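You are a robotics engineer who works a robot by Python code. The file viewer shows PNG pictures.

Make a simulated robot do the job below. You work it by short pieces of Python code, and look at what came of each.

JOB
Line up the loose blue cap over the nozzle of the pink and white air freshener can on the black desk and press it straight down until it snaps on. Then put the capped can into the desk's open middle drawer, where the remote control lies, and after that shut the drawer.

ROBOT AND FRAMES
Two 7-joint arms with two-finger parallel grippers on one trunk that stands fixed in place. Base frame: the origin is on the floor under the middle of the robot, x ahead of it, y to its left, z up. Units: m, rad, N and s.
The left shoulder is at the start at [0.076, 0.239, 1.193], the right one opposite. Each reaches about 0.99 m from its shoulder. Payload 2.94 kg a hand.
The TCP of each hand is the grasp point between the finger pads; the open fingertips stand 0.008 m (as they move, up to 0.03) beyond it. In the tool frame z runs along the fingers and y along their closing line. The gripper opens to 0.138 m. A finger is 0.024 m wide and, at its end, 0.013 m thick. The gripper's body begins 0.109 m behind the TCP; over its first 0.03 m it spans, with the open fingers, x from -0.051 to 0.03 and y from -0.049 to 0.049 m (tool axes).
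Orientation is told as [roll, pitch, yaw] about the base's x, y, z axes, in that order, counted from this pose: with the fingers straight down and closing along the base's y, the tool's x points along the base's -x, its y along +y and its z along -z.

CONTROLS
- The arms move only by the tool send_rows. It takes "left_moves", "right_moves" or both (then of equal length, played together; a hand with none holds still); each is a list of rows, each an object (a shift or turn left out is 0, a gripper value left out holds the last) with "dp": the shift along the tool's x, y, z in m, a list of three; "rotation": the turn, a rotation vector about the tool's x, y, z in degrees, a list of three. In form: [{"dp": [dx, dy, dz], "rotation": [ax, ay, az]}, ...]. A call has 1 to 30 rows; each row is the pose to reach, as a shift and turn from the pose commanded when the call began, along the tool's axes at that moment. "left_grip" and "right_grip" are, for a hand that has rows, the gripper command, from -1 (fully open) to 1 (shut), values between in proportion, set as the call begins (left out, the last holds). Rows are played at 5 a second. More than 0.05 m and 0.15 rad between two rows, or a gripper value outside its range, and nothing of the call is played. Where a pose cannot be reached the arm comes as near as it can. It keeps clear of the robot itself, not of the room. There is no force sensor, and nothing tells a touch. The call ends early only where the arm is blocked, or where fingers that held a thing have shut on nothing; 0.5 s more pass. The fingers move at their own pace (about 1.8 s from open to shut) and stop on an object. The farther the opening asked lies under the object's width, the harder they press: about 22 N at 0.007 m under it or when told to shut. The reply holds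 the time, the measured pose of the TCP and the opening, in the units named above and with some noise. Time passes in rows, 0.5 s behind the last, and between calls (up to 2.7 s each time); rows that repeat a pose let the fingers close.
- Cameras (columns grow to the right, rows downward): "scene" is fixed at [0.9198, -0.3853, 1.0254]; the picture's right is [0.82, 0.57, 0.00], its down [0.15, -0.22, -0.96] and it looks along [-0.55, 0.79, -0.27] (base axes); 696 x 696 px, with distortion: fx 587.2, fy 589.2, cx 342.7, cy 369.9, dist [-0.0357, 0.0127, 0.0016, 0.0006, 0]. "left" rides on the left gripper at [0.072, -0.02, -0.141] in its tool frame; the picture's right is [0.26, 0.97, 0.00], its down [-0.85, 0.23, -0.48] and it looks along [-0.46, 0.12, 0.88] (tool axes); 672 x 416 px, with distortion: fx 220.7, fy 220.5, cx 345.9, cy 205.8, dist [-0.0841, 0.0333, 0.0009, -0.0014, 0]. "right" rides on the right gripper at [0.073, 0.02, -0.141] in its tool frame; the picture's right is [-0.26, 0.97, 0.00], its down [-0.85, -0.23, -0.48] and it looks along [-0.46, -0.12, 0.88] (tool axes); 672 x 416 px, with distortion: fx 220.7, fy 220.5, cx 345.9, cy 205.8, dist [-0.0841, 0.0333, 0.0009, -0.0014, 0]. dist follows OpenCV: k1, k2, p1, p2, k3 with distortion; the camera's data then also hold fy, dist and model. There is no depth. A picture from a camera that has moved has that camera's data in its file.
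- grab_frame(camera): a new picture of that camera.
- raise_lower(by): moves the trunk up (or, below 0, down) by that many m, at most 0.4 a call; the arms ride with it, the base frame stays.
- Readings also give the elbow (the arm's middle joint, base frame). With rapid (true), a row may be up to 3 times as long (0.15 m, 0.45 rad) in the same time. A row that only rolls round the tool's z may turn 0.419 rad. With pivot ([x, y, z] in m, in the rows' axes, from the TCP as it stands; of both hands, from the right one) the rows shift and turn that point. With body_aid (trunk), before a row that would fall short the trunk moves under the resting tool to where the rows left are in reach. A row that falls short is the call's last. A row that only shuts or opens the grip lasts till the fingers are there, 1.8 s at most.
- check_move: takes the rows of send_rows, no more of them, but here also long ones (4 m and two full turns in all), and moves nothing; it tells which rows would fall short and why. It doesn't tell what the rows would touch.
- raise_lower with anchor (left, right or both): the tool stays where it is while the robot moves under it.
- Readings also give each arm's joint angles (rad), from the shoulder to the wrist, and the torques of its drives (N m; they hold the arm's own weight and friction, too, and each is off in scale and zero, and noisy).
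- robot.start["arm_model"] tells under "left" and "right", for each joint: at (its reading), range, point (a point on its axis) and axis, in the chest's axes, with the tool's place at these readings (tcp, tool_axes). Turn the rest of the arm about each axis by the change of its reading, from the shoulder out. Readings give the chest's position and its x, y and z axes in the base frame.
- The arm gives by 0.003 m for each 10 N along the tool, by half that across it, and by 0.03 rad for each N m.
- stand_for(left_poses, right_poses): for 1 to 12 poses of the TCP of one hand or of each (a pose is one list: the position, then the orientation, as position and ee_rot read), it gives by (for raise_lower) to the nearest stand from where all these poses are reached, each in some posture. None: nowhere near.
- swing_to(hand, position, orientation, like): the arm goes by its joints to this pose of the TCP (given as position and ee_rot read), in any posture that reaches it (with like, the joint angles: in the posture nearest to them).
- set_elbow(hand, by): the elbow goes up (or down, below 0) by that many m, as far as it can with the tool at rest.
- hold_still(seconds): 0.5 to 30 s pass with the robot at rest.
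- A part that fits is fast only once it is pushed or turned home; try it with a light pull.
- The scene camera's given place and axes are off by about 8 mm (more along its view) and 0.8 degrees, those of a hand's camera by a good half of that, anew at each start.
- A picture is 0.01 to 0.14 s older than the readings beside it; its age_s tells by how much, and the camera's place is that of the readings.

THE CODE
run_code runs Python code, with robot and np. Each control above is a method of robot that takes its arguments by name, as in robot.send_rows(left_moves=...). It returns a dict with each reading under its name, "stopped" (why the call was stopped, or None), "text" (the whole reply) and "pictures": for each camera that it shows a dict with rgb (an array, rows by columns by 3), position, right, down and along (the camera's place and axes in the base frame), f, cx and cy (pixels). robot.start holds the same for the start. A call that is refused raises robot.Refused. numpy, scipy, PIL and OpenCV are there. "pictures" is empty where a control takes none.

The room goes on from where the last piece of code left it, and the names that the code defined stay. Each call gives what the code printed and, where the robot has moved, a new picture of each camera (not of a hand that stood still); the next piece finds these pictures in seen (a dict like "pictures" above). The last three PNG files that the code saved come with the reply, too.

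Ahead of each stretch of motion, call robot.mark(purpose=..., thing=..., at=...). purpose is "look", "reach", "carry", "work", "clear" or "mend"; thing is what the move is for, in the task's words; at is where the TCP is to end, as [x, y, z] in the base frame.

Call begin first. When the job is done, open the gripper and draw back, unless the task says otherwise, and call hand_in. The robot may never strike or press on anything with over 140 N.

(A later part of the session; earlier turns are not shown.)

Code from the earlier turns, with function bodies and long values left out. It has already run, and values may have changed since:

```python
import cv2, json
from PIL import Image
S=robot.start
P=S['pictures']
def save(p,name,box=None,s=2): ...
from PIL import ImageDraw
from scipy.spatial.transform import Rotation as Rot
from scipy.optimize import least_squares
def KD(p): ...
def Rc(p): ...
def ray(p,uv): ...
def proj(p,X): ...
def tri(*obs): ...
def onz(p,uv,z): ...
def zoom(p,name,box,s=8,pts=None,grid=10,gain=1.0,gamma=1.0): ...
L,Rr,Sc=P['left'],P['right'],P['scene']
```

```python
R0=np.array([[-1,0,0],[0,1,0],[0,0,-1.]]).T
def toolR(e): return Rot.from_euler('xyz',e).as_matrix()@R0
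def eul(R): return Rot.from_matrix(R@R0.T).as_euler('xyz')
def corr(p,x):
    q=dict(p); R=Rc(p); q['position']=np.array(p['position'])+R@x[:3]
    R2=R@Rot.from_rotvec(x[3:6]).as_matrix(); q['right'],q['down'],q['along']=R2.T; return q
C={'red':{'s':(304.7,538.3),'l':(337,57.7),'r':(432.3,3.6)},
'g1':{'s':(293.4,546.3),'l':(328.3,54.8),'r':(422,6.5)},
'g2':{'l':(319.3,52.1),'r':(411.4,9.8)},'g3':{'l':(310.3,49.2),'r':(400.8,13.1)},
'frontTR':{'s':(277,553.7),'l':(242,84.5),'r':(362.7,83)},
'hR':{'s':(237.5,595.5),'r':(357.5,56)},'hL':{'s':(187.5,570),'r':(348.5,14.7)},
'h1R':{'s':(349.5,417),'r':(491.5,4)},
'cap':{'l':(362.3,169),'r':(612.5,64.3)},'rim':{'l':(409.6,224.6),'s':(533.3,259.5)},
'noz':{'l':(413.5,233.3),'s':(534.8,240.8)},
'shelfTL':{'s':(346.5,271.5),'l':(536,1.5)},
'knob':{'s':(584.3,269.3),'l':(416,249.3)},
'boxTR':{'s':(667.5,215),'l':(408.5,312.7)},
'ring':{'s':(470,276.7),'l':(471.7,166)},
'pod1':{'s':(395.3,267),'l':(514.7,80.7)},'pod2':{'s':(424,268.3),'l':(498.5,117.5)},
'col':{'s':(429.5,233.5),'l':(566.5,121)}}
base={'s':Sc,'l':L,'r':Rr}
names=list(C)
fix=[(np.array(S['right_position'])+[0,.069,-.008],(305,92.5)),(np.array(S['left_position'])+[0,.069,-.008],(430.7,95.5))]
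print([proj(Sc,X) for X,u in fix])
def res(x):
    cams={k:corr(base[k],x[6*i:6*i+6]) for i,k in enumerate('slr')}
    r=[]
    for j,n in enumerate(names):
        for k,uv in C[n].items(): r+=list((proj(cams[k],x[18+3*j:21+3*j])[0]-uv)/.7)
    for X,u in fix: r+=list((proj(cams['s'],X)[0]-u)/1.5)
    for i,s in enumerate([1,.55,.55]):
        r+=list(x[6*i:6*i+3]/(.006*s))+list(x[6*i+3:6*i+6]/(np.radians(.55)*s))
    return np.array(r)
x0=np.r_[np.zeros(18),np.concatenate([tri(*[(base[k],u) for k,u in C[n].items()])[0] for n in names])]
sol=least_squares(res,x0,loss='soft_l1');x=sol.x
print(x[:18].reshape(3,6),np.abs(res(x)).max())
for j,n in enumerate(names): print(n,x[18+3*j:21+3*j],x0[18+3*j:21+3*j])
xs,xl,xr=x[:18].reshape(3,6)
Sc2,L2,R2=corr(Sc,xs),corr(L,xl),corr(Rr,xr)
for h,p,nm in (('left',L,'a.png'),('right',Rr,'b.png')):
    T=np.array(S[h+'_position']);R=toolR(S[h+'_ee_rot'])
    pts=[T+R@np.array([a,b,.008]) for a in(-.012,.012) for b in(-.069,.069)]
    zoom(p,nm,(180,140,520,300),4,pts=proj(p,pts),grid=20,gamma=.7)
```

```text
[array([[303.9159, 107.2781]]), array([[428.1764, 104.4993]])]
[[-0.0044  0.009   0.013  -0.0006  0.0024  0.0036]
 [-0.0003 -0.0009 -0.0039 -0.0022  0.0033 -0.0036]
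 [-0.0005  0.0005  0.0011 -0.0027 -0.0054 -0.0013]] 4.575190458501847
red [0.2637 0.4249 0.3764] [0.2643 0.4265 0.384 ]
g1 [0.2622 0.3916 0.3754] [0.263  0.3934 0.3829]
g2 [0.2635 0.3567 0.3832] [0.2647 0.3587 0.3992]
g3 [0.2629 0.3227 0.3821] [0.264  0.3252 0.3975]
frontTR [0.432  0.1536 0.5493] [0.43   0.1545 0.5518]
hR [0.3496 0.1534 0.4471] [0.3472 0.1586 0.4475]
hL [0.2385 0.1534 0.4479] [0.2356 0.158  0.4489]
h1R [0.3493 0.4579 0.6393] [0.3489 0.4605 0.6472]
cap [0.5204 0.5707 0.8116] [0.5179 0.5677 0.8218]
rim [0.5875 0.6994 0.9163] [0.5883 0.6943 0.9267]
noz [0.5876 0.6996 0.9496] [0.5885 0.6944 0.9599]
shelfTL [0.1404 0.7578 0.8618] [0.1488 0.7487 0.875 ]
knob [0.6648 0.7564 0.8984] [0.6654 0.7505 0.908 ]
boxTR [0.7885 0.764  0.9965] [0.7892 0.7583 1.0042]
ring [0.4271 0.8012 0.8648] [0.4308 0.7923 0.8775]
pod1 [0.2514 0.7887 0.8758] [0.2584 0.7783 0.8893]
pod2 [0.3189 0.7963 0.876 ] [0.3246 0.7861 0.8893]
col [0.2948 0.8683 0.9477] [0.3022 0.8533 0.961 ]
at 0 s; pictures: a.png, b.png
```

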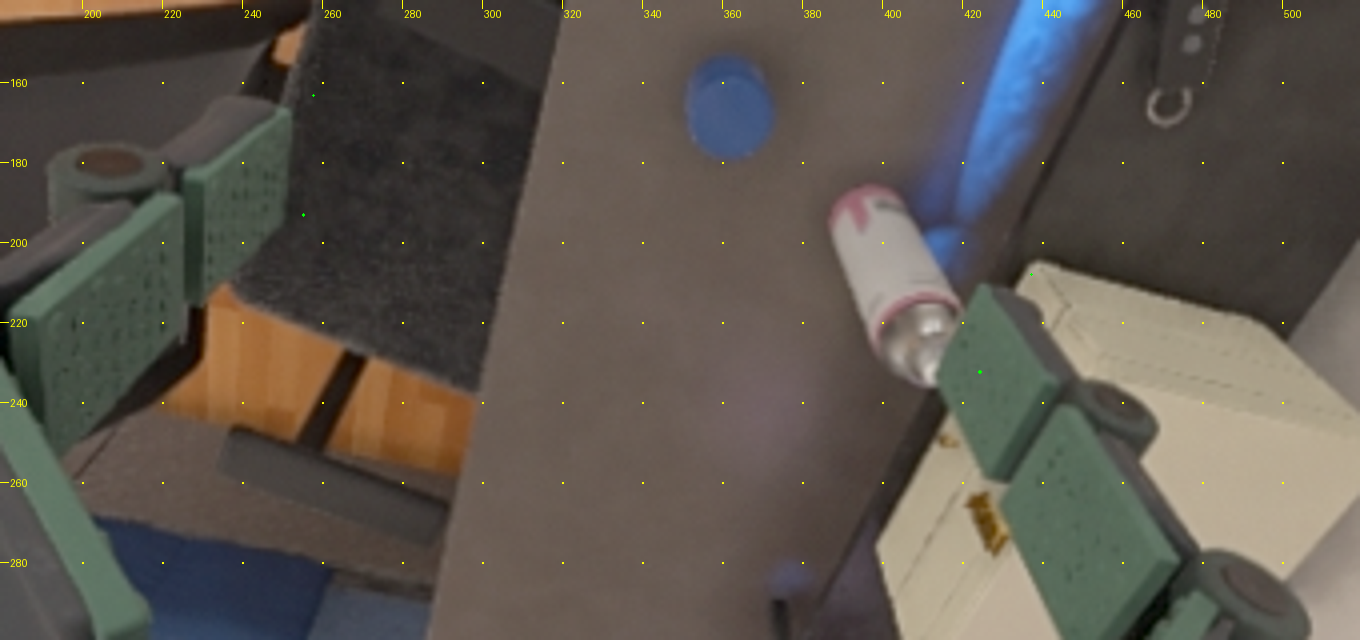

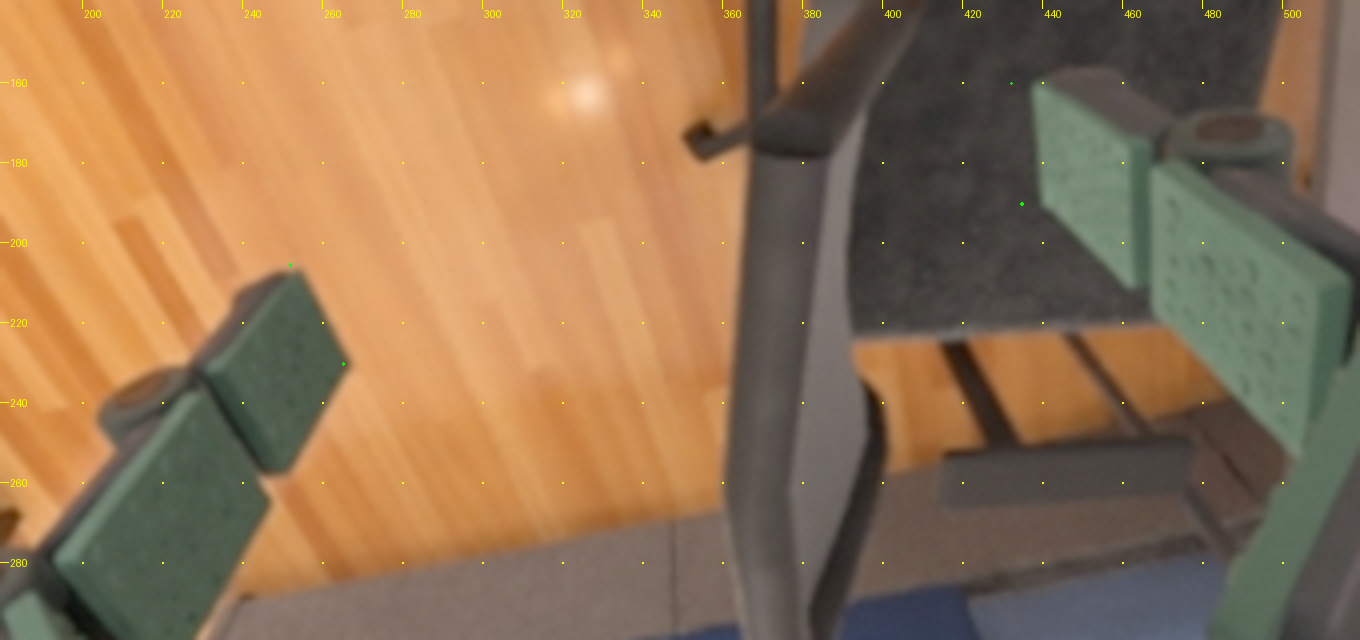

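```python
def avg(cam,n=6):
    rs=[robot.grab_frame(camera=cam) for _ in range(n)]
    ps=[r['pictures'][cam] for r in rs]
    q=dict(ps[0]); q['rgb']=np.mean([np.asarray(p['rgb'],float) for p in ps],0)
    for k in('position','right','down','along'): q[k]=np.mean([p[k] for p in ps],0)
    q['sd']=np.std([p['position'] for p in ps],0); q['last']=rs[-1]
    return q
La=avg('left'); print(La['sd'],La['position'],La['last']['text'])
zoom(La,'a.png',(175,155,265,260),11,gamma=.7)
zoom(La,'b.png',(400,200,490,315),11,gamma=.7)
```

```text
[0. 0. 0.] [0.3587 0.4829 1.337 ] taken
at 0 s; pictures: a.png, b.png
```

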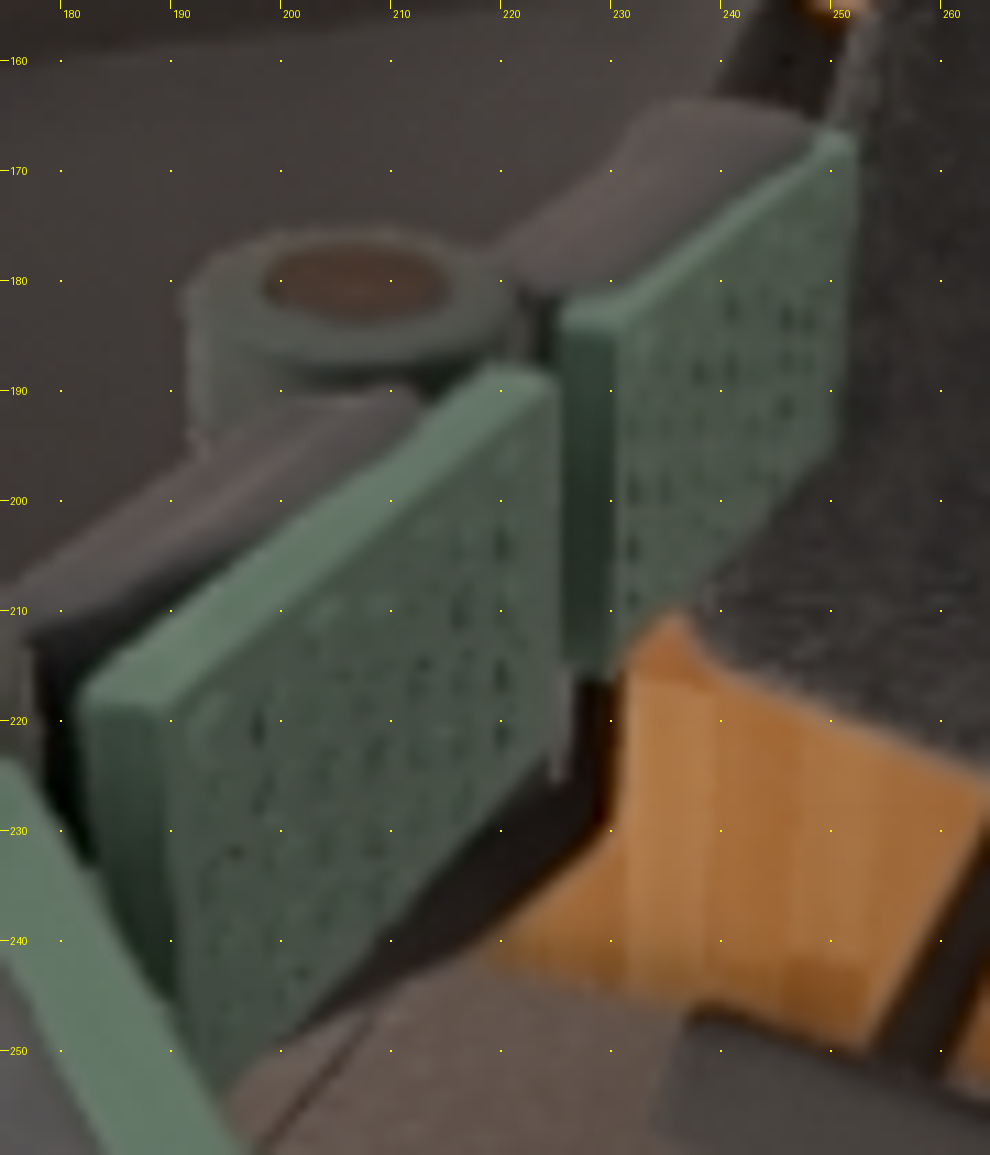

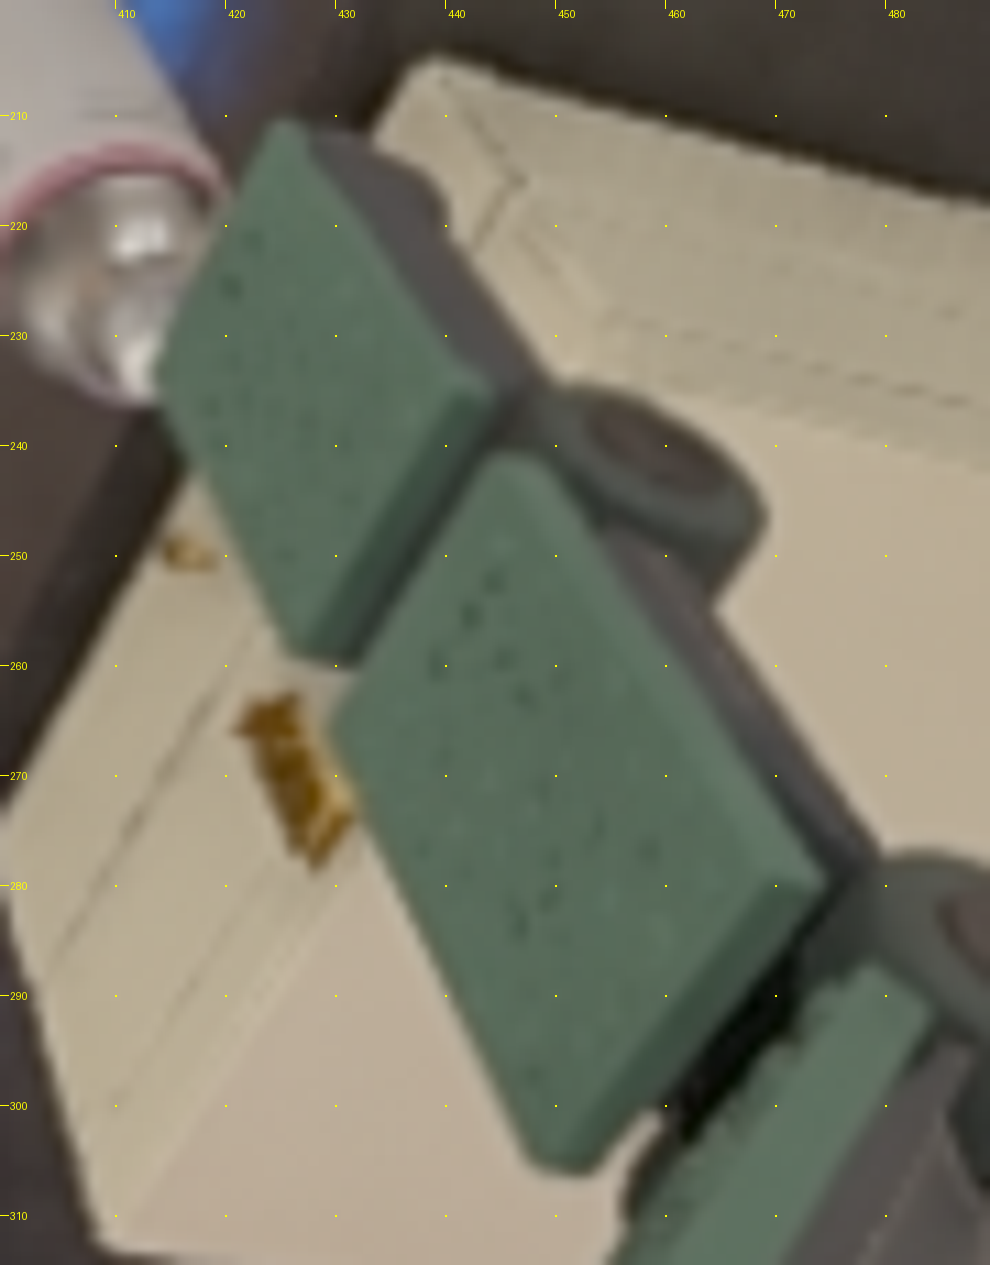

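```python
# (sx, sy, level): pixel
FL={(1,-1,0):(252.3,167.3),(-1,-1,0):(250.3,195.5),(1,-1,1):(231,184.2),(-1,-1,1):(230.3,216.3),(1,-1,2):(225,189.7),(-1,-1,2):(224.5,223.3),(1,-1,3):(189.7,219),
(1,1,0):(424,210.3),(-1,1,0):(413,234.3),(1,1,1):(440.7,234.3),(-1,1,1):(426.3,259.6),(1,1,2):(444,240.7),(-1,1,2):(429.3,265.5),(1,1,3):(468.3,280),(-1,1,3):(448,305.8)}
FR={(1,-1,0):(254.8,207.3),(-1,-1,0):(267.2,230.5),(1,-1,1):(233.3,232.5),(-1,-1,1):(251,257.8),(1,-1,2):(229.3,238.3),(-1,-1,2):(247.3,264.8),(1,-1,3):(197.5,280.3),
(1,1,0):(437.5,161.3),(-1,1,0):(439.8,191),(1,1,1):(462.8,177),(-1,1,1):(462.8,211.8),(1,1,2):(467.5,182.3),(-1,1,2):(467.8,217.3),(1,1,3):(509.3,212),(-1,1,3):(504,254)}
SR={(1,1,0):(295.6,93.7),(-1,1,0):(314.6,91.5),(1,1,1):(295.8,61.5),(-1,1,1):(314.8,59),(1,1,2):(295.8,53.5),(-1,1,2):(315,51),(1,1,3):(295.6,19),(-1,1,3):(315.3,15.5)}
SL={(1,1,0):(423.8,96),(-1,1,0):(437,94.5),(1,1,1):(425,75.7),(-1,1,1):(438,74),(1,1,2):(425.3,70.7),(-1,1,2):(438.5,69),(1,1,3):(426.3,48.7),(-1,1,3):(439.5,47)}
T0={h:(np.array(S[h+'_position']),toolR(S[h+'_ee_rot'])) for h in('left','right')}
def fres(cams,f):
    r=[]
    for k,h,F in(('l','left',FL),('r','right',FR),('s','right',SR),('s','left',SL)):
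        T,R=T0[h]; X=[T+R@np.array([a*f[0],b*f[1],f[2+l]]) for a,b,l in F]
        r+=list(((proj(cams[k],X)-np.array(list(F.values())))/1.0).ravel())
    r+=[(f[1]-.069)/.0007]
    return r
def res(x):
    cams={k:corr(base[k],x[6*i:6*i+6]) for i,k in enumerate('slr')}
    r=[]
    for j,n in enumerate(names):
        for k,uv in C[n].items(): r+=list((proj(cams[k],x[24+3*j:27+3*j])[0]-uv)/.7)
    r+=fres(cams,x[18:24])
    for i,s in enumerate([1,.55,.55]):
        r+=list(x[6*i:6*i+3]/(.007*s))+list(x[6*i+3:6*i+6]/(np.radians(.6)*s))
    return np.array(r)
x0=np.r_[np.zeros(18),[.011,.069,.006,-.022,-.028,-.058],np.concatenate([tri(*[(base[k],u) for k,u in C[n].items()])[0] for n in names])]
sol=least_squares(res,x0,loss='soft_l1',x_scale=.01);x=sol.x
print(x[:18].reshape(3,6),x[18:24],np.abs(res(x)).max(),res(x).std())
for j,n in enumerate(names): print(n,x[24+3*j:27+3*j])
xs,xl,xr=x[:18].reshape(3,6); X1=x.copy()
Sc2,L2,R2=corr(Sc,xs),corr(L,xl),corr(Rr,xr)
def onp(p,uv,ax,v):
    o,d=ray(p,uv);return o+d*(v-o[ax])/d[ax]
for z in(.75,.76,.77,.78):
    print(z,'desk edge',onz(L2,(345,33),z),onz(L2,(300,232),z),onz(R2,(524,30),z),'corner',onz(Sc2,(260,342),z))
print('chair top-left',tri((Sc2,(343,294)),(L2,(134,151)),(R2,(378,176))))
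```

```text
[[-0.0038  0.0045  0.0136 -0.0013  0.0013  0.0012]
 [ 0.0062 -0.0005 -0.0081 -0.0013  0.0055 -0.0049]
 [-0.0031  0.0018  0.0028  0.0049  0.0011  0.0009]] [ 0.0115  0.0692  0.0053 -0.0271 -0.034  -0.067 ] 5.1017808908505105 0.7771954549822438
red [0.259  0.431  0.3755]
g1 [0.2575 0.3976 0.3745]
g2 [0.2586 0.3625 0.3812]
g3 [0.2582 0.3283 0.3799]
frontTR [0.429  0.1578 0.5502]
hR [0.3463 0.1575 0.4472]
hL [0.2349 0.1572 0.448 ]
h1R [0.3468 0.4605 0.6419]
cap [0.5195 0.5789 0.8073]
rim [0.5836 0.7064 0.9198]
noz [0.5837 0.7065 0.9533]
shelfTL [0.1349 0.7646 0.8642]
knob [0.6612 0.7638 0.9019]
boxTR [0.7853 0.7715 1.0006]
ring [0.4226 0.8083 0.8679]
pod1 [0.2463 0.7955 0.8785]
pod2 [0.3141 0.8032 0.879 ]
col [0.2899 0.8751 0.951 ]
0.75 desk edge [0.244  0.4573 0.75  ] [0.7986 0.4568 0.75  ] [0.4188 0.4613 0.75  ] corner [0.1212 0.4734 0.75  ]
0.76 desk edge [0.2459 0.4578 0.76  ] [0.7911 0.4573 0.76  ] [0.4191 0.4543 0.76  ] corner [0.1507 0.4415 0.76  ]
0.77 desk edge [0.2477 0.4583 0.77  ] [0.7836 0.4579 0.77  ] [0.4194 0.4472 0.77  ] corner [0.1802 0.4097 0.77  ]
0.78 desk edge [0.2495 0.4588 0.78  ] [0.7761 0.4584 0.78  ] [0.4197 0.4402 0.78  ] corner [0.2097 0.3779 0.78  ]
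chair top-left (array([0.5694, 0.1124, 0.9274]), [0.0026, 0.0054, 0.0034])
at 0 s; pictures: none, as the robot has not moved
```

```python
from scipy.spatial.transform import Slerp, RotationSpline
from scipy.interpolate import PchipInterpolator
cmd={'p':np.array(S['left_position'],float),'R':toolR([0,0,0])}
def G(w): return float(np.clip(1-2*w/.138,-1,1))
def Rd(yaw,tilt=0):
    # tilt>0 leans the fingers toward the camera side (tool +x)
    return toolR([0,0,np.radians(yaw)])@Rot.from_rotvec([0,np.radians(tilt),0]).as_matrix()
def path(wps,dl=.04,da=.12,ease=True):
    ps=np.array([cmd['p']]+[w[0] for w in wps],float); Rs=Rot.from_matrix([cmd['R']]+[w[1] for w in wps])
    seg=[max(np.linalg.norm(ps[i+1]-ps[i])/dl,(Rs[i].inv()*Rs[i+1]).magnitude()/da,1e-3) for i in range(len(wps))]
    t=np.r_[0,np.cumsum(seg)]; fp=PchipInterpolator(t,ps); fr=Slerp(t,Rs)
    tt=np.linspace(0,t[-1],600); pp=fp(tt); rr=fr(tt)
    s=np.r_[0,np.cumsum(np.maximum(np.linalg.norm(np.diff(pp,axis=0),axis=1)/dl,(rr[:-1].inv()*rr[1:]).magnitude()/da))]
    n=max(1,int(np.ceil(s[-1]+(1 if ease else 0))))
    w=np.ones(n)
    if ease and n>2: w[0]=w[-1]=.5
    ti=np.clip(np.interp(np.cumsum(w)/w.sum()*s[-1],s,tt),0,t[-1])
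    return [(fp(a),fr(a).as_matrix()) for a in ti]
def rows(poses):
    return [{'dp':(cmd['R'].T@(p-cmd['p'])).tolist(),'rotation':Rot.from_matrix(cmd['R'].T@R).as_rotvec(degrees=True).tolist()} for p,R in poses]
def show(r):
    print('stopped',r['stopped'],'t',r.get('clock'))
    for k in('left_position','left_ee_rot','left_gripper_width','left_joint angles','left_joint torques','left_elbow','chest position'): print(' ',k,r.get(k))
    print('  cmd',cmd['p'],'err',np.array(r['left_position'])-cmd['p'],'rot err',Rot.from_matrix(toolR(r['left_ee_rot'])@cmd['R'].T).as_rotvec())
log=[]
def go(poses,grip=None,**kw):
    a={'left_moves':rows(poses)}
    if grip is not None: a['left_grip']=grip
    r=robot.send_rows(**a,**kw); log.append(r)
    if r['stopped'] is None: cmd['p'],cmd['R']=np.array(poses[-1][0]),poses[-1][1]
    else: print('STOPPED',r['text'])
    show(r); return r
def chk(poses): print(robot.check_move(left_moves=rows(poses))['text'])
pl=path([((.5195,.578,.90),Rd(-70))]); print(len(pl)); chk(pl)
chk([(np.array(p),R) for p,R in [((.5195,.578,.90),Rd(-70)),((.5195,.578,.80),Rd(-70)),((.53,.6,1.02),Rd(-85)),((.584,.706,1.02),Rd(-105)),((.584,.706,.96),Rd(-105)),((.584,.706,.93),Rd(-105,45)),((.584,.706,.86),Rd(-105,90)),((.55,.6,.90),Rd(-105,90)),((.36,.3,.85),Rd(-90,0)),((.35,.29,.39),Rd(-90,0))]])
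```

```text
12
every row is in reach
left hand would fall short: row 9, 10 (row 9: joint 3 at its end (1 is at the shoulder); short by 0.236 m and 1.152 rad; another posture of the arm reaches the last pose; with body_aid the robot looks for a place from which the rows are in reach)
at 0 s; pictures: scene
```

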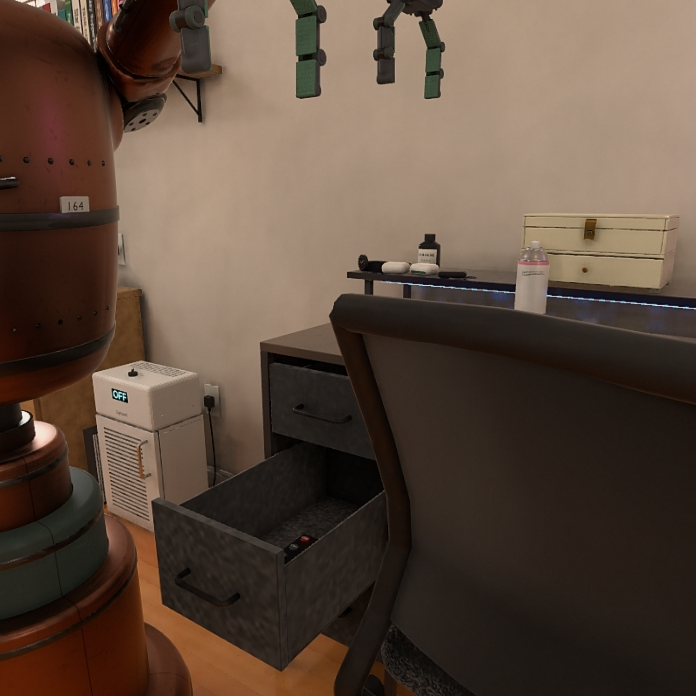

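```python
AM=S['arm_model']['left']; q_at=np.array(AM['at']); lim=np.array(AM['range'])
AP=np.array(AM['point']);AA=np.array(AM['axis']);AA/=np.linalg.norm(AA,axis=1)[:,None]
chest=[np.array(S['chest position']),np.array(S['chest axes']).T]
def rod(v): return cv2.Rodrigues(np.array(v,float))[0]
def fk(q,ch=None):
    ch=ch or chest
    R=np.eye(3);t=np.zeros(3);pts=[]
    for i in range(7):
        pts.append(R@AP[i]+t)
        Ri=rod(AA[i]*(q[i]-q_at[i])); ti=AP[i]-Ri@AP[i]
        t=R@ti+t;R=R@Ri
    return ch[0]+ch[1]@(R@np.array(AM['tcp'])+t), ch[1]@R@np.array(AM['tool_axes']).T, np.array(pts)@ch[1].T+ch[0]
print(fk(q_at))
def ik(p,R,q0,w=1e-3,ch=None):
    def f(q):
        a,b,_=fk(q,ch); return np.r_[a-p,.3*Rot.from_matrix(b@R.T).as_rotvec(),w*(q-q0)]
    s=least_squares(f,np.clip(q0,lim[:,0]+1e-3,lim[:,1]-1e-3),bounds=(lim[:,0],lim[:,1]),max_nfev=60)
    return s.x,np.linalg.norm(s.fun[:6])
rng=np.random.default_rng(0)
def sols(p,R,n=40,ch=None):
    out=[]
    for i in range(n):
        q,e=ik(np.array(p),R,rng.uniform(lim[:,0],lim[:,1]),ch=ch)
        if e<1e-3: out.append(np.r_[q,fk(q,ch)[2][3]])
    out=np.array(out); 
    return out[np.argsort(out[:,2])] if len(out) else out
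np.set_printoptions(linewidth=160)
for nm,p,R in[('cap',(.52,.578,.8),Rd(-70)),('side',(.584,.706,.86),Rd(-105,90)),('above',(.36,.3,.85),Rd(-90)),('in',(.35,.29,.39),Rd(-90)),('push0',(.29,.13,.52),Rd(-90,55)),('push1',(.29,.44,.52),Rd(-90,55))]:
    o=sols(p,R); print(nm); print(np.round(o[::2],2))
```

```text
(array([0.4318, 0.5036, 1.1959]), array([[-1.    ,  0.0003,  0.0005],
       [ 0.0003,  1.    ,  0.0005],
       [-0.0005,  0.0005, -1.    ]]), array([[0.054 , 0.1749, 1.1625],
       [0.0755, 0.239 , 1.1925],
       [0.1749, 0.2075, 1.2345],
       [0.4098, 0.1624, 1.3459],
       [0.4151, 0.2682, 1.3908],
       [0.4317, 0.5035, 1.4529],
       [0.4317, 0.5035, 1.3979]]))
cap
[[ 1.82  1.46 -2.57  1.36 -0.83  0.79  1.68  0.26  0.56  1.28]
 [ 1.2   1.6  -1.54  1.73  1.68 -1.06 -0.86  0.2   0.6   1.22]
 [ 1.11  1.6  -1.42  1.73  1.65 -1.09 -0.85  0.2   0.6   1.21]
 [ 0.36  1.2  -0.21  1.69  1.23 -1.66 -0.93  0.16  0.59  1.04]
 [ 0.41  1.23 -0.18  1.31 -1.91  1.61  1.85  0.17  0.59  1.05]
 [ 0.34  1.11 -0.11  1.69  1.14 -1.75 -0.96  0.16  0.57  1.01]
 [ 0.35  0.99 -0.    1.68  1.02 -1.86 -1.02  0.17  0.55  0.97]
 [ 0.4   0.85  0.35  1.37 -2.46  1.97  1.63  0.19  0.53  0.95]
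 [ 0.94  0.18  1.05  1.41 -0.6  -2.01 -2.15  0.36  0.29  0.93]
 [ 1.09  0.14  1.29  1.38 -0.84 -1.88 -2.28  0.39  0.26  0.97]
 [ 1.49  0.18  1.91  1.32 -1.38 -1.47 -2.47  0.44  0.24  1.1 ]
 [ 1.65  0.27  2.19  1.32 -1.63 -1.26 -2.49  0.45  0.25  1.16]
 [ 1.87  0.46  2.46  1.71  1.38  0.94  0.28  0.44  0.29  1.26]
 [ 1.94  0.56  2.57  1.7   1.24  0.81  0.33  0.43  0.32  1.29]]
side
[[ 1.42  1.09 -2.16  1.36 -2.69  1.64  2.5   0.35  0.5   1.17]
 [ 1.27  1.17 -1.88  1.4  -2.86  1.7   2.36  0.33  0.52  1.15]
 [ 1.27  1.17 -1.88  1.4  -2.86  1.7   2.36  0.33  0.52  1.15]
 [ 0.88  1.22 -1.58  1.47  0.04 -1.75 -0.71  0.26  0.56  1.08]
 [ 0.77  1.2  -1.41  1.45 -0.05 -1.75 -0.8   0.24  0.56  1.06]
 [ 0.62  1.15 -0.83  1.52  2.86  1.73  1.88  0.23  0.56  1.03]
 [ 0.47  1.06 -0.56  1.54  2.7   1.68  1.73  0.2   0.55  0.99]
 [ 0.32  0.75 -0.34  1.29 -0.8  -1.46 -1.35  0.17  0.49  0.89]
 [ 0.28  0.54  0.14  1.61  2.17  1.3   1.28  0.16  0.44  0.85]
 [ 0.34  0.33  0.27  1.24 -1.33 -1.06 -1.56  0.18  0.37  0.83]
 [ 0.65 -0.13  1.06  1.67  1.65  0.46  0.93  0.26  0.2   0.85]
 [ 0.77 -0.15  1.39  1.35 -2.59 -0.34 -1.18  0.29  0.19  0.87]
 [ 0.93 -0.21  1.45  1.67  1.34  0.18  1.    0.32  0.16  0.9 ]
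 [ 1.15 -0.17  1.67  1.5   0.18  0.19  1.98  0.37  0.15  0.96]
 [ 0.96 -0.2   1.7   1.54  2.77 -0.17 -0.43  0.33  0.16  0.91]
 [ 0.98 -0.2   1.73  1.57  2.61 -0.15 -0.28  0.33  0.16  0.91]
 [ 1.04 -0.2   1.77  1.62  2.27 -0.13  0.01  0.34  0.15  0.93]
 [ 1.53  0.13  2.53  1.25 -1.36  0.72  2.95  0.44  0.21  1.09]]
above
[[ 1.47  1.58 -1.67  2.29 -1.64  1.14  2.58  0.22  0.58  1.25]
 [ 0.49  1.32 -0.44  2.26 -1.78  1.66  2.5   0.18  0.6   1.08]
 [-0.73  2.57  0.32  2.2  -1.22  0.58  2.38  0.25  0.47  1.39]
 [-0.73  2.57  0.32  2.2  -1.23  0.58  2.38  0.25  0.47  1.39]
 [ 2.21 -0.33  2.57  2.26 -1.48 -1.11 -2.99  0.35 -0.01  1.26]]
in
[[ 1.17  0.44 -2.57  1.22 -2.06  0.18 -3.    0.39  0.33  0.99]
 [ 1.17  0.44 -2.57  1.22 -2.06  0.18 -3.    0.39  0.33  0.99]
 [ 1.17  0.44 -2.57  1.22 -2.06  0.18 -3.    0.39  0.33  0.99]
 [ 1.03  0.66 -2.46  1.47  0.32 -0.37  0.66  0.35  0.41  0.98]
 [ 0.93  0.73 -2.26  1.51  0.46 -0.47  0.36  0.32  0.44  0.97]
 [ 0.8   0.76 -1.81  1.23 -2.08  0.55  2.6   0.3   0.45  0.95]
 [ 0.31  0.75 -1.24  1.52  0.54 -0.92 -0.52  0.15  0.48  0.88]
 [ 0.37  0.75 -1.06  1.26 -2.34  0.87  2.22  0.18  0.48  0.89]
 [ 0.16  0.62 -0.64  1.29 -2.53  1.03  1.98  0.11  0.45  0.85]
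 [ 0.05  0.47 -0.37  1.31 -2.67  1.12  1.8   0.07  0.41  0.82]
 [-0.06  0.08 -0.18  1.41  0.06 -1.24 -1.41  0.03  0.27  0.79]
 [-0.03  0.27 -0.08  1.34 -2.86  1.2   1.57  0.04  0.35  0.8 ]
 [ 0.12 -0.39  0.88  1.46  2.86  1.18  0.8   0.08  0.13  0.81]
 [ 1.09 -0.4   2.56  1.52  2.58  0.71 -0.17  0.3   0.08  0.93]]
push0
[[ 1.25 -0.18 -2.41  1.39  1.6  -1.49  0.46  0.36  0.1   0.97]
 [ 1.03 -0.01 -2.14  1.39  1.27 -1.78  0.42  0.34  0.17  0.92]
 [ 0.8   0.08 -1.89  1.36  0.93 -2.01  0.29  0.29  0.22  0.87]
 [ 0.1  -0.17 -0.92  1.05 -0.62 -2.01 -0.58  0.07  0.16  0.8 ]
 [ 0.03 -0.25 -0.76  1.01 -0.84 -1.92 -0.67  0.05  0.13  0.8 ]
 [-0.07 -0.4  -0.48  0.97 -1.19 -1.75 -0.75  0.03  0.09  0.82]
 [-0.07 -0.4  -0.48  0.97 -1.19 -1.75 -0.75  0.03  0.09  0.82]
 [-0.08 -0.34 -0.43  1.37  1.89  1.81  2.01  0.02  0.11  0.81]
 [-0.1  -0.38 -0.39  1.37  1.84  1.77  1.99  0.02  0.1   0.82]
 [-0.11 -0.4  -0.37  1.37  1.81  1.75  1.99  0.02  0.09  0.82]
 [-0.11 -0.4  -0.37  1.37  1.81  1.75  1.99  0.02  0.09  0.82]]
push1
[[ 1.19  0.37 -2.57  1.41 -1.93  1.23 -2.91  0.4   0.3   0.99]
 [ 1.19  0.37 -2.57  1.41 -1.93  1.23 -2.91  0.4   0.3   0.99]
 [ 1.09  0.53 -2.32  1.44 -2.13  1.41 -3.    0.38  0.36  0.98]
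 [ 0.77  0.74 -1.75  1.51 -2.55  1.72  3.    0.29  0.45  0.94]
 [ 0.77  0.74 -1.75  1.51 -2.55  1.72  3.    0.29  0.45  0.94]
 [ 0.5   0.78 -1.35  1.56 -2.85  1.85  2.76  0.21  0.48  0.91]
 [ 0.49  0.78 -1.33  1.57 -2.86  1.85  2.74  0.21  0.48  0.9 ]
 [ 0.49  0.78 -1.33  1.57 -2.86  1.85  2.74  0.21  0.48  0.9 ]
 [-0.08  0.43 -0.74  1.51 -0.48 -1.78 -0.77  0.01  0.39  0.82]
 [-0.19  0.15 -0.38  1.45 -0.84 -1.57 -1.02 -0.03  0.29  0.8 ]
 [-0.25 -0.04  0.02  1.77  2.15  1.41  1.63 -0.04  0.23  0.8 ]
 [-0.25 -0.06  0.03  1.77  2.14  1.4   1.62 -0.04  0.23  0.8 ]
 [-0.2  -0.4   0.38  1.79  1.93  1.05  1.44 -0.01  0.11  0.82]]
at 0 s; pictures: none, as the robot has not moved
```

```python
def ik3(p,R,q0,j3,ch=None):
    def f(q):
        a,b,_=fk(q,ch); return np.r_[a-p,.3*Rot.from_matrix(b@R.T).as_rotvec(),.3*(q[2]-j3)]
    s=least_squares(f,np.clip(q0,lim[:,0]+1e-3,lim[:,1]-1e-3),bounds=(lim[:,0],lim[:,1]),max_nfev=80)
    return s.x,np.linalg.norm(s.fun)
def sim(qa,qb,verbose=False):
    pa,pb=fk(qa)[0],fk(qb)[0]; dev=0;zm=9;ym=-9
    for t in np.linspace(0,1,11):
        p,R,pts=fk(qa+(qb-qa)*t); u=np.clip((p-pa)@(pb-pa)/((pb-pa)@(pb-pa)),0,1)
        dev=max(dev,np.linalg.norm(p-pa-u*(pb-pa))); zm=min(zm,p[2]); ym=max(ym,p[1])
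        if verbose: print(round(t,1),p,R[:,2],pts[3],pts[5])
    return round(dev,3),round(zm,3),round(ym,3)
for z in(1.08,1.0):
  for j3 in(-.3,-.6,-1,-1.5):
    for nm,q0 in(('A',[1,1.5,j3,1.7,1.5,-1.4,-.9]),('B',[1,1.5,j3,1.4,-1.6,1.4,1.9])):
        q,e=ik3(np.array([.52,.578,z]),Rd(-70),np.array(q0),j3); print(z,nm,np.round(q,2),round(e,4),fk(q)[2][3],sim(q_at,q))
```

```text
1.08 A [ 0.84  1.55 -0.3   1.67  1.67 -1.96 -0.85] 0.0 [0.188  0.602  1.2024] (np.float64(0.627), np.float64(1.08), np.float64(0.769))
1.08 B [ 0.89  1.51 -0.3   1.26 -1.68  2.    1.87] 0.0 [0.2034 0.5973 1.1954] (np.float64(0.394), np.float64(1.08), np.float64(0.578))
1.08 A [ 1.02  1.67 -0.6   1.67  1.78 -1.83 -0.87] 0.0 [0.1743 0.6004 1.2429] (np.float64(0.672), np.float64(1.08), np.float64(0.757))
1.08 B [ 1.02  1.61 -0.6   1.26 -1.52  1.88  1.88] 0.0 [0.1899 0.5979 1.2308] (np.float64(0.434), np.float64(1.08), np.float64(0.578))
1.08 A [ 1.33  1.73 -1.    1.68  1.84 -1.73 -0.9 ] 0.0 [0.167  0.5952 1.2744] (np.float64(0.732), np.float64(1.08), np.float64(0.742))
1.08 B [ 1.29  1.69 -1.    1.28 -1.39  1.77  1.87] 0.0 [0.1808 0.5942 1.2636] (np.float64(0.485), np.float64(1.08), np.float64(0.578))
1.08 A [ 1.75  1.75 -1.5   1.69  1.89 -1.65 -0.92] 0.0 [0.1631 0.5881 1.3013] (np.float64(0.806), np.float64(1.08), np.float64(0.717))
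1.08 B [ 1.67  1.72 -1.5   1.29 -1.29  1.67  1.85] 0.0 [0.1754 0.5876 1.2929] (np.float64(0.547), np.float64(1.08), np.float64(0.578))
1.0 A [ 0.65  1.55 -0.3   1.73  1.63 -1.79 -0.85] 0.0 [0.1704 0.6086 1.1808] (np.float64(0.599), np.float64(1.0), np.float64(0.767))
1.0 B [ 0.7   1.5  -0.3   1.33 -1.65  1.83  1.9 ] 0.0 [0.1845 0.6046 1.1711] (np.float64(0.392), np.float64(1.0), np.float64(0.578))
1.0 A [ 0.84  1.67 -0.6   1.74  1.73 -1.65 -0.87] 0.0 [0.1635 0.6063 1.2251] (np.float64(0.643), np.float64(1.0), np.float64(0.753))
1.0 B [ 0.84  1.61 -0.6   1.34 -1.49  1.7   1.9 ] 0.0 [0.1768 0.6046 1.2105] (np.float64(0.433), np.float64(1.0), np.float64(0.578))
1.0 A [ 1.15  1.73 -1.    1.75  1.8  -1.55 -0.89] 0.0 [0.1618 0.6006 1.258 ] (np.float64(0.702), np.float64(1.0), np.float64(0.738))
1.0 B [ 1.11  1.69 -1.    1.35 -1.37  1.59  1.88] 0.0 [0.1735 0.6003 1.2453] (np.float64(0.485), np.float64(1.0), np.float64(0.578))
1.0 A [ 1.58  1.76 -1.5   1.76  1.84 -1.46 -0.91] 0.0 [0.1626 0.5933 1.2852] (np.float64(0.776), np.float64(1.0), np.float64(0.714))
1.0 B [ 1.5   1.72 -1.5   1.36 -1.28  1.49  1.86] 0.0 [0.1733 0.5934 1.2753] (np.float64(0.547), np.float64(1.0), np.float64(0.578))
at 0 s; pictures: none, as the robot has not moved
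```

```python
def follow(q,poses,ch=None,verbose=False):
    for p,R in poses:
        q,e=ik(np.array(p),R,q,w=5e-3,ch=ch)
        if verbose: print(np.round(p,3),np.round(q,2),round(e,4),np.round(fk(q,ch)[2][3],2))
    return q,e
def vpath(start,wps,**k):
    old=dict(cmd); cmd['p'],cmd['R']=np.array(start[0],float),start[1]
    o=path(wps,**k); cmd.update(old); return o
W=[(cmd['p'],cmd['R']),((.5195,.578,.80),Rd(-70)),((.584,.706,1.02),Rd(-105)),((.584,.706,.96),Rd(-105)),((.584,.706,.86),Rd(-105,90)),((.55,.6,.92),Rd(-105,90))]
q=q_at.copy();Q=[]
for a,b in zip(W[:-1],W[1:]):
    q,e=follow(q,vpath(a,[b]));Q.append(q);print(np.round(q,2),round(e,4),fk(q)[2][3])
r=robot.check_move(left_moves=rows(pl)); print(r.keys())
print('carry swing')
for j3s in(2.2,1.6,1.0,.5):
  qs,e=ik3(np.array([.56,.63,.92]),Rd(-105,90),np.array([1,-.1,j3s,1.7,1.5,0.1,.9]),j3s);print('start',np.round(qs,2),round(e,4),fk(qs)[2][3])
  for p,R in[((.45,.42,.9),Rd(-120,45)),((.5,.45,.9),Rd(-140,60)),((.42,.32,.75),Rd(-110,10))]:
    for j3 in(0,-.6,-1.2):
        q,e=ik3(np.array(p),R,np.array([.3,.8,j3,2,.3,-1.3,-.8]),j3); print('   ',p,np.round(q,2),round(e,4),np.array(sim(qs,q)))
```

```text
[1.59 0.2  2.09 1.73 1.72 1.36 0.27] 0.0 [0.4504 0.2344 1.134 ]
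[ 1.72  0.68  1.83  1.03  1.44  1.66 -0.05] 0.0 [0.418  0.3896 1.2433]
[ 1.65  0.64  1.89  1.08  1.49  1.58 -0.07] 0.0 [0.4242 0.3847 1.2109]
[ 1.01 -0.2   1.75  1.6   2.41 -0.14 -0.11] 0.0 [0.3388 0.1546 0.9207]
[ 1.11 -0.4   1.78  1.77  2.86 -0.19 -0.61] 0.0373 [0.3263 0.0787 0.9484]
dict_keys(['stopped', 'text', 'every row is in reach', 'pictures'])
carry swing
start [ 1.54 -0.3   2.2   1.96  1.39 -0.35  0.59] 0.0 [0.3919 0.0706 1.0673]
    (0.45, 0.42, 0.9) [ 0.29 -0.05  0.    2.31 -0.81 -1.94 -2.53] 0.0 [0.201 0.9   0.655]
    (0.45, 0.42, 0.9) [ 0.36  1.22 -0.62  2.51  0.41 -2.01 -1.11] 0.0338 [0.552 0.892 0.722]
    (0.45, 0.42, 0.9) [ 0.86  1.35 -1.2   2.51  0.63 -2.   -0.75] 0.0215 [0.701 0.891 0.706]
    (0.5, 0.45, 0.9) [ 0.07  0.07 -0.    2.34 -0.57 -1.46 -2.59] 0.0 [0.19  0.9   0.684]
    (0.5, 0.45, 0.9) [ 0.15  1.12 -0.6   2.43 -0.17 -1.73 -1.5 ] 0.0 [0.474 0.9   0.738]
    (0.5, 0.45, 0.9) [ 0.59  1.47 -1.2   2.48 -0.01 -1.7  -1.05] 0.0 [0.659 0.9   0.719]
    (0.42, 0.32, 0.75) [ 0.15 -0.24  0.04  2.15 -0.52 -2.01 -2.18] 0.0328 [0.205 0.735 0.644]
    (0.42, 0.32, 0.75) [ 0.32  0.94 -0.6   2.36  0.77 -1.9  -0.89] 0.0 [0.533 0.75  0.704]
    (0.42, 0.32, 0.75) [ 0.78  1.3  -1.2   2.4   0.95 -1.48 -0.59] 0.0 [0.759 0.75  0.71 ]
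start [ 1.05 -0.4   1.6   1.94  1.9   0.08  0.35] 0.0119 [0.3185 0.083  0.9369]
    (0.45, 0.42, 0.9) [ 0.29 -0.05  0.    2.31 -0.81 -1.94 -2.53] 0.0 [0.265 0.9   0.641]
    (0.45, 0.42, 0.9) [ 0.36  1.22 -0.62  2.51  0.41 -2.01 -1.11] 0.0338 [0.513 0.892 0.671]
    (0.45, 0.42, 0.9) [ 0.86  1.35 -1.2   2.51  0.63 -2.   -0.75] 0.0215 [0.644 0.891 0.651]
    (0.5, 0.45, 0.9) [ 0.07  0.07 -0.    2.34 -0.57 -1.46 -2.59] 0.0 [0.218 0.9   0.65 ]
    (0.5, 0.45, 0.9) [ 0.15  1.12 -0.6   2.43 -0.17 -1.73 -1.5 ] 0.0 [0.433 0.9   0.676]
    (0.5, 0.45, 0.9) [ 0.59  1.47 -1.2   2.48 -0.01 -1.7  -1.05] 0.0 [0.589 0.9   0.666]
    (0.42, 0.32, 0.75) [ 0.15 -0.24  0.04  2.15 -0.52 -2.01 -2.18] 0.0328 [0.278 0.735 0.641]
    (0.42, 0.32, 0.75) [ 0.32  0.94 -0.6   2.36  0.77 -1.9  -0.89] 0.0 [0.529 0.75  0.661]
    (0.42, 0.32, 0.75) [ 0.78  1.3  -1.2   2.4   0.95 -1.48 -0.59] 0.0 [0.71  0.75  0.655]
start [ 0.64 -0.32  1.    1.96  1.77  0.51  0.68] 0.0 [0.2427 0.1339 0.8531]
    (0.45, 0.42, 0.9) [ 0.29 -0.05  0.    2.31 -0.81 -1.94 -2.53] 0.0 [0.281 0.9   0.63 ]
    (0.45, 0.42, 0.9) [ 0.36  1.22 -0.62  2.51  0.41 -2.01 -1.11] 0.0338 [0.46  0.892 0.63 ]
    (0.45, 0.42, 0.9) [ 0.86  1.35 -1.2   2.51  0.63 -2.   -0.75] 0.0215 [0.575 0.88  0.63 ]
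    (0.5, 0.45, 0.9) [ 0.07  0.07 -0.    2.34 -0.57 -1.46 -2.59] 0.0 [0.226 0.9   0.63 ]
    (0.5, 0.45, 0.9) [ 0.15  1.12 -0.6   2.43 -0.17 -1.73 -1.5 ] 0.0 [0.381 0.9   0.63 ]
    (0.5, 0.45, 0.9) [ 0.59  1.47 -1.2   2.48 -0.01 -1.7  -1.05] 0.0 [0.514 0.893 0.63 ]
    (0.42, 0.32, 0.75) [ 0.15 -0.24  0.04  2.15 -0.52 -2.01 -2.18] 0.0328 [0.288 0.735 0.63 ]
    (0.42, 0.32, 0.75) [ 0.32  0.94 -0.6   2.36  0.77 -1.9  -0.89] 0.0 [0.487 0.75  0.63 ]
    (0.42, 0.32, 0.75) [ 0.78  1.3  -1.2   2.4   0.95 -1.48 -0.59] 0.0 [0.631 0.75  0.63 ]
start [0.34 0.02 0.5  1.94 1.91 1.   0.85] 0.0 [0.1751 0.2632 0.8052]
    (0.45, 0.42, 0.9) [ 0.29 -0.05  0.    2.31 -0.81 -1.94 -2.53] 0.0 [0.306 0.9   0.63 ]
    (0.45, 0.42, 0.9) [ 0.36  1.22 -0.62  2.51  0.41 -2.01 -1.11] 0.0338 [0.41  0.863 0.63 ]
    (0.45, 0.42, 0.9) [ 0.86  1.35 -1.2   2.51  0.63 -2.   -0.75] 0.0215 [0.503 0.849 0.63 ]
    (0.5, 0.45, 0.9) [ 0.07  0.07 -0.    2.34 -0.57 -1.46 -2.59] 0.0 [0.244 0.9   0.63 ]
    (0.5, 0.45, 0.9) [ 0.15  1.12 -0.6   2.43 -0.17 -1.73 -1.5 ] 0.0 [0.337 0.874 0.63 ]
    (0.5, 0.45, 0.9) [ 0.59  1.47 -1.2   2.48 -0.01 -1.7  -1.05] 0.0 [0.445 0.858 0.63 ]
    (0.42, 0.32, 0.75) [ 0.15 -0.24  0.04  2.15 -0.52 -2.01 -2.18] 0.0328 [0.304 0.735 0.63 ]
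    (0.42, 0.32, 0.75) [ 0.32  0.94 -0.6   2.36  0.77 -1.9  -0.89] 0.0 [0.438 0.75  0.63 ]
    (0.42, 0.32, 0.75) [ 0.78  1.3  -1.2   2.4   0.95 -1.48 -0.59] 0.0 [0.546 0.75  0.63 ]
at 0 s; pictures: scene
```

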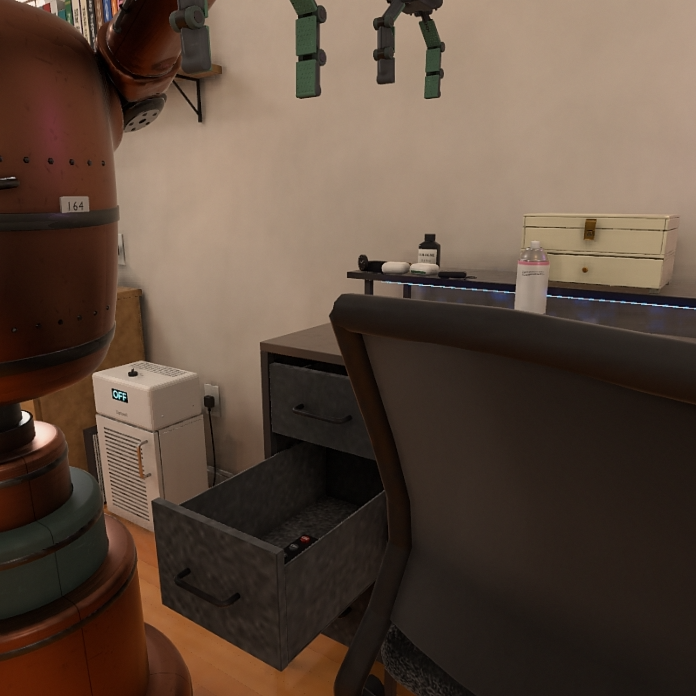

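```python
import time
def ck(wps):
    r=robot.check_move(left_moves=rows([(np.array(p,float),R) for p,R in wps])); return r['text'][:190]
pre=lambda yaw:[((.5195,.578,.80),Rd(-70)),((.584,.706,1.02),Rd(yaw)),((.584,.706,.96),Rd(yaw)),((.584,.706,.86),Rd(yaw,90))]
t0=time.time()
for yaw in(-105,-120,-135):
  for via in ([((.58,.45,.92),Rd(-170,80)),((.45,.32,.72),Rd(-140,15))],
              [((.52,.48,.9),Rd(-140,60)),((.42,.32,.72),Rd(-110,10))],
              [((.50,.45,.88),Rd(-120,30)),((.42,.32,.72),Rd(-100,0))]):
    print(yaw,via[0][0],ck(pre(yaw)+via+[((.35,.29,.62),Rd(-90)),((.35,.29,.39),Rd(-90))]))
print(time.time()-t0)
```

```text
-105 (0.58, 0.45, 0.92) left hand would fall short: row 4, 6, 7, 8 (row 4: the arm would meet the other arm; short by 0.053 m and 0.96 rad; another posture of the arm reaches the last pose; with body_aid the robot 
-105 (0.52, 0.48, 0.9) left hand would fall short: row 4, 5, 6, 7, 8 (row 4: the arm would meet the other arm; short by 0.053 m and 0.96 rad; another posture of the arm reaches the last pose; with body_aid the rob
-105 (0.5, 0.45, 0.88) left hand would fall short: row 4, 6, 7, 8 (row 4: the arm would meet the other arm; short by 0.053 m and 0.96 rad; another posture of the arm reaches the last pose; with body_aid the robot 
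-120 (0.58, 0.45, 0.92) left hand would fall short: row 6, 7, 8 (row 6: joint 5 at its end (1 is at the shoulder); short by 0.256 m and 1.518 rad; another posture of the arm reaches the last pose; with body_aid the
-120 (0.52, 0.48, 0.9) left hand would fall short: row 5, 6, 7, 8 (row 5: joint 5 at its end (1 is at the shoulder); short by 0.074 m and 0.227 rad; another posture of the arm reaches the last pose; with body_aid 
-120 (0.5, 0.45, 0.88) left hand would fall short: row 6, 7, 8 (row 6: the arm would meet the robot's body; short by 0.178 m and 0.541 rad; another posture of the arm reaches the last pose; with body_aid the robot
-135 (0.58, 0.45, 0.92) left hand would fall short: row 4, 5, 6, 7, 8 (row 4: joint 5 at its end (1 is at the shoulder); short by 0.038 m and 0.716 rad; another posture of the arm reaches the last pose; with body_a
-135 (0.52, 0.48, 0.9) left hand would fall short: row 4, 5, 6, 7, 8 (row 4: joint 5 at its end (1 is at the shoulder); short by 0.038 m and 0.716 rad; another posture of the arm reaches the last pose; with body_a
-135 (0.5, 0.45, 0.88) left hand would fall short: row 4, 5, 6, 7, 8 (row 4: joint 5 at its end (1 is at the shoulder); short by 0.038 m and 0.716 rad; another posture of the arm reaches the last pose; with body_a
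14.271011352539062
at 0 s; pictures: scene
```

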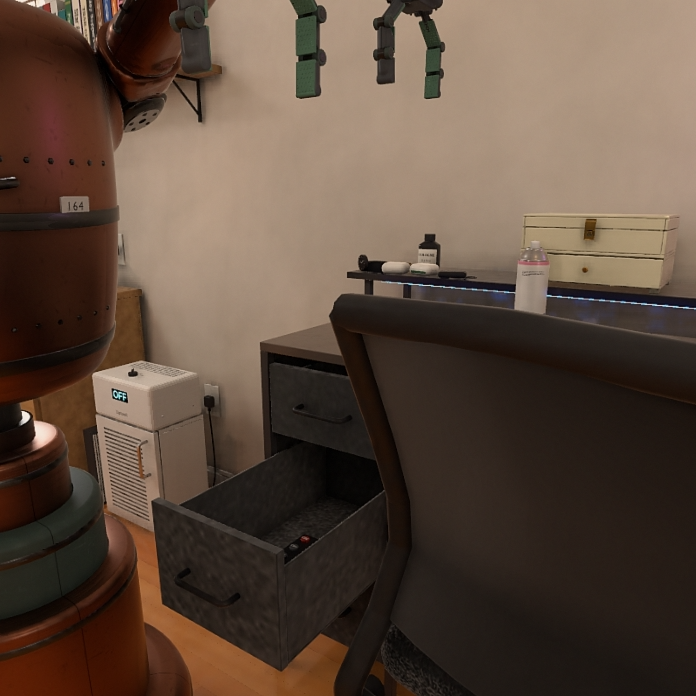

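```python
pe=np.array([.485,.54,1.06]);Re=Rd(-70)
ql,e=ik3(pe,Re,np.array([1,1.5,-.6,1.7,1.5,-1.4,-.9]),-.6);print(np.round(ql,2),e)
robot.mark(purpose='reach',thing='blue cap',at=[.5195,.578,.90])
try:
    r=robot.swing_to(hand='left',position=pe.tolist(),orientation=eul(Re).tolist(),like=ql.tolist())
    cmd['p'],cmd['R']=pe,Re; print(r['text']); show(r); log.append(r)
except robot.Refused as ex: print('refused',ex)
```

```text
[ 0.93  1.79 -0.6   1.89  1.87 -1.69 -0.77] 5.449240284458779e-12
refused it found no way there; nothing moved
at 0 s; pictures: scene
```

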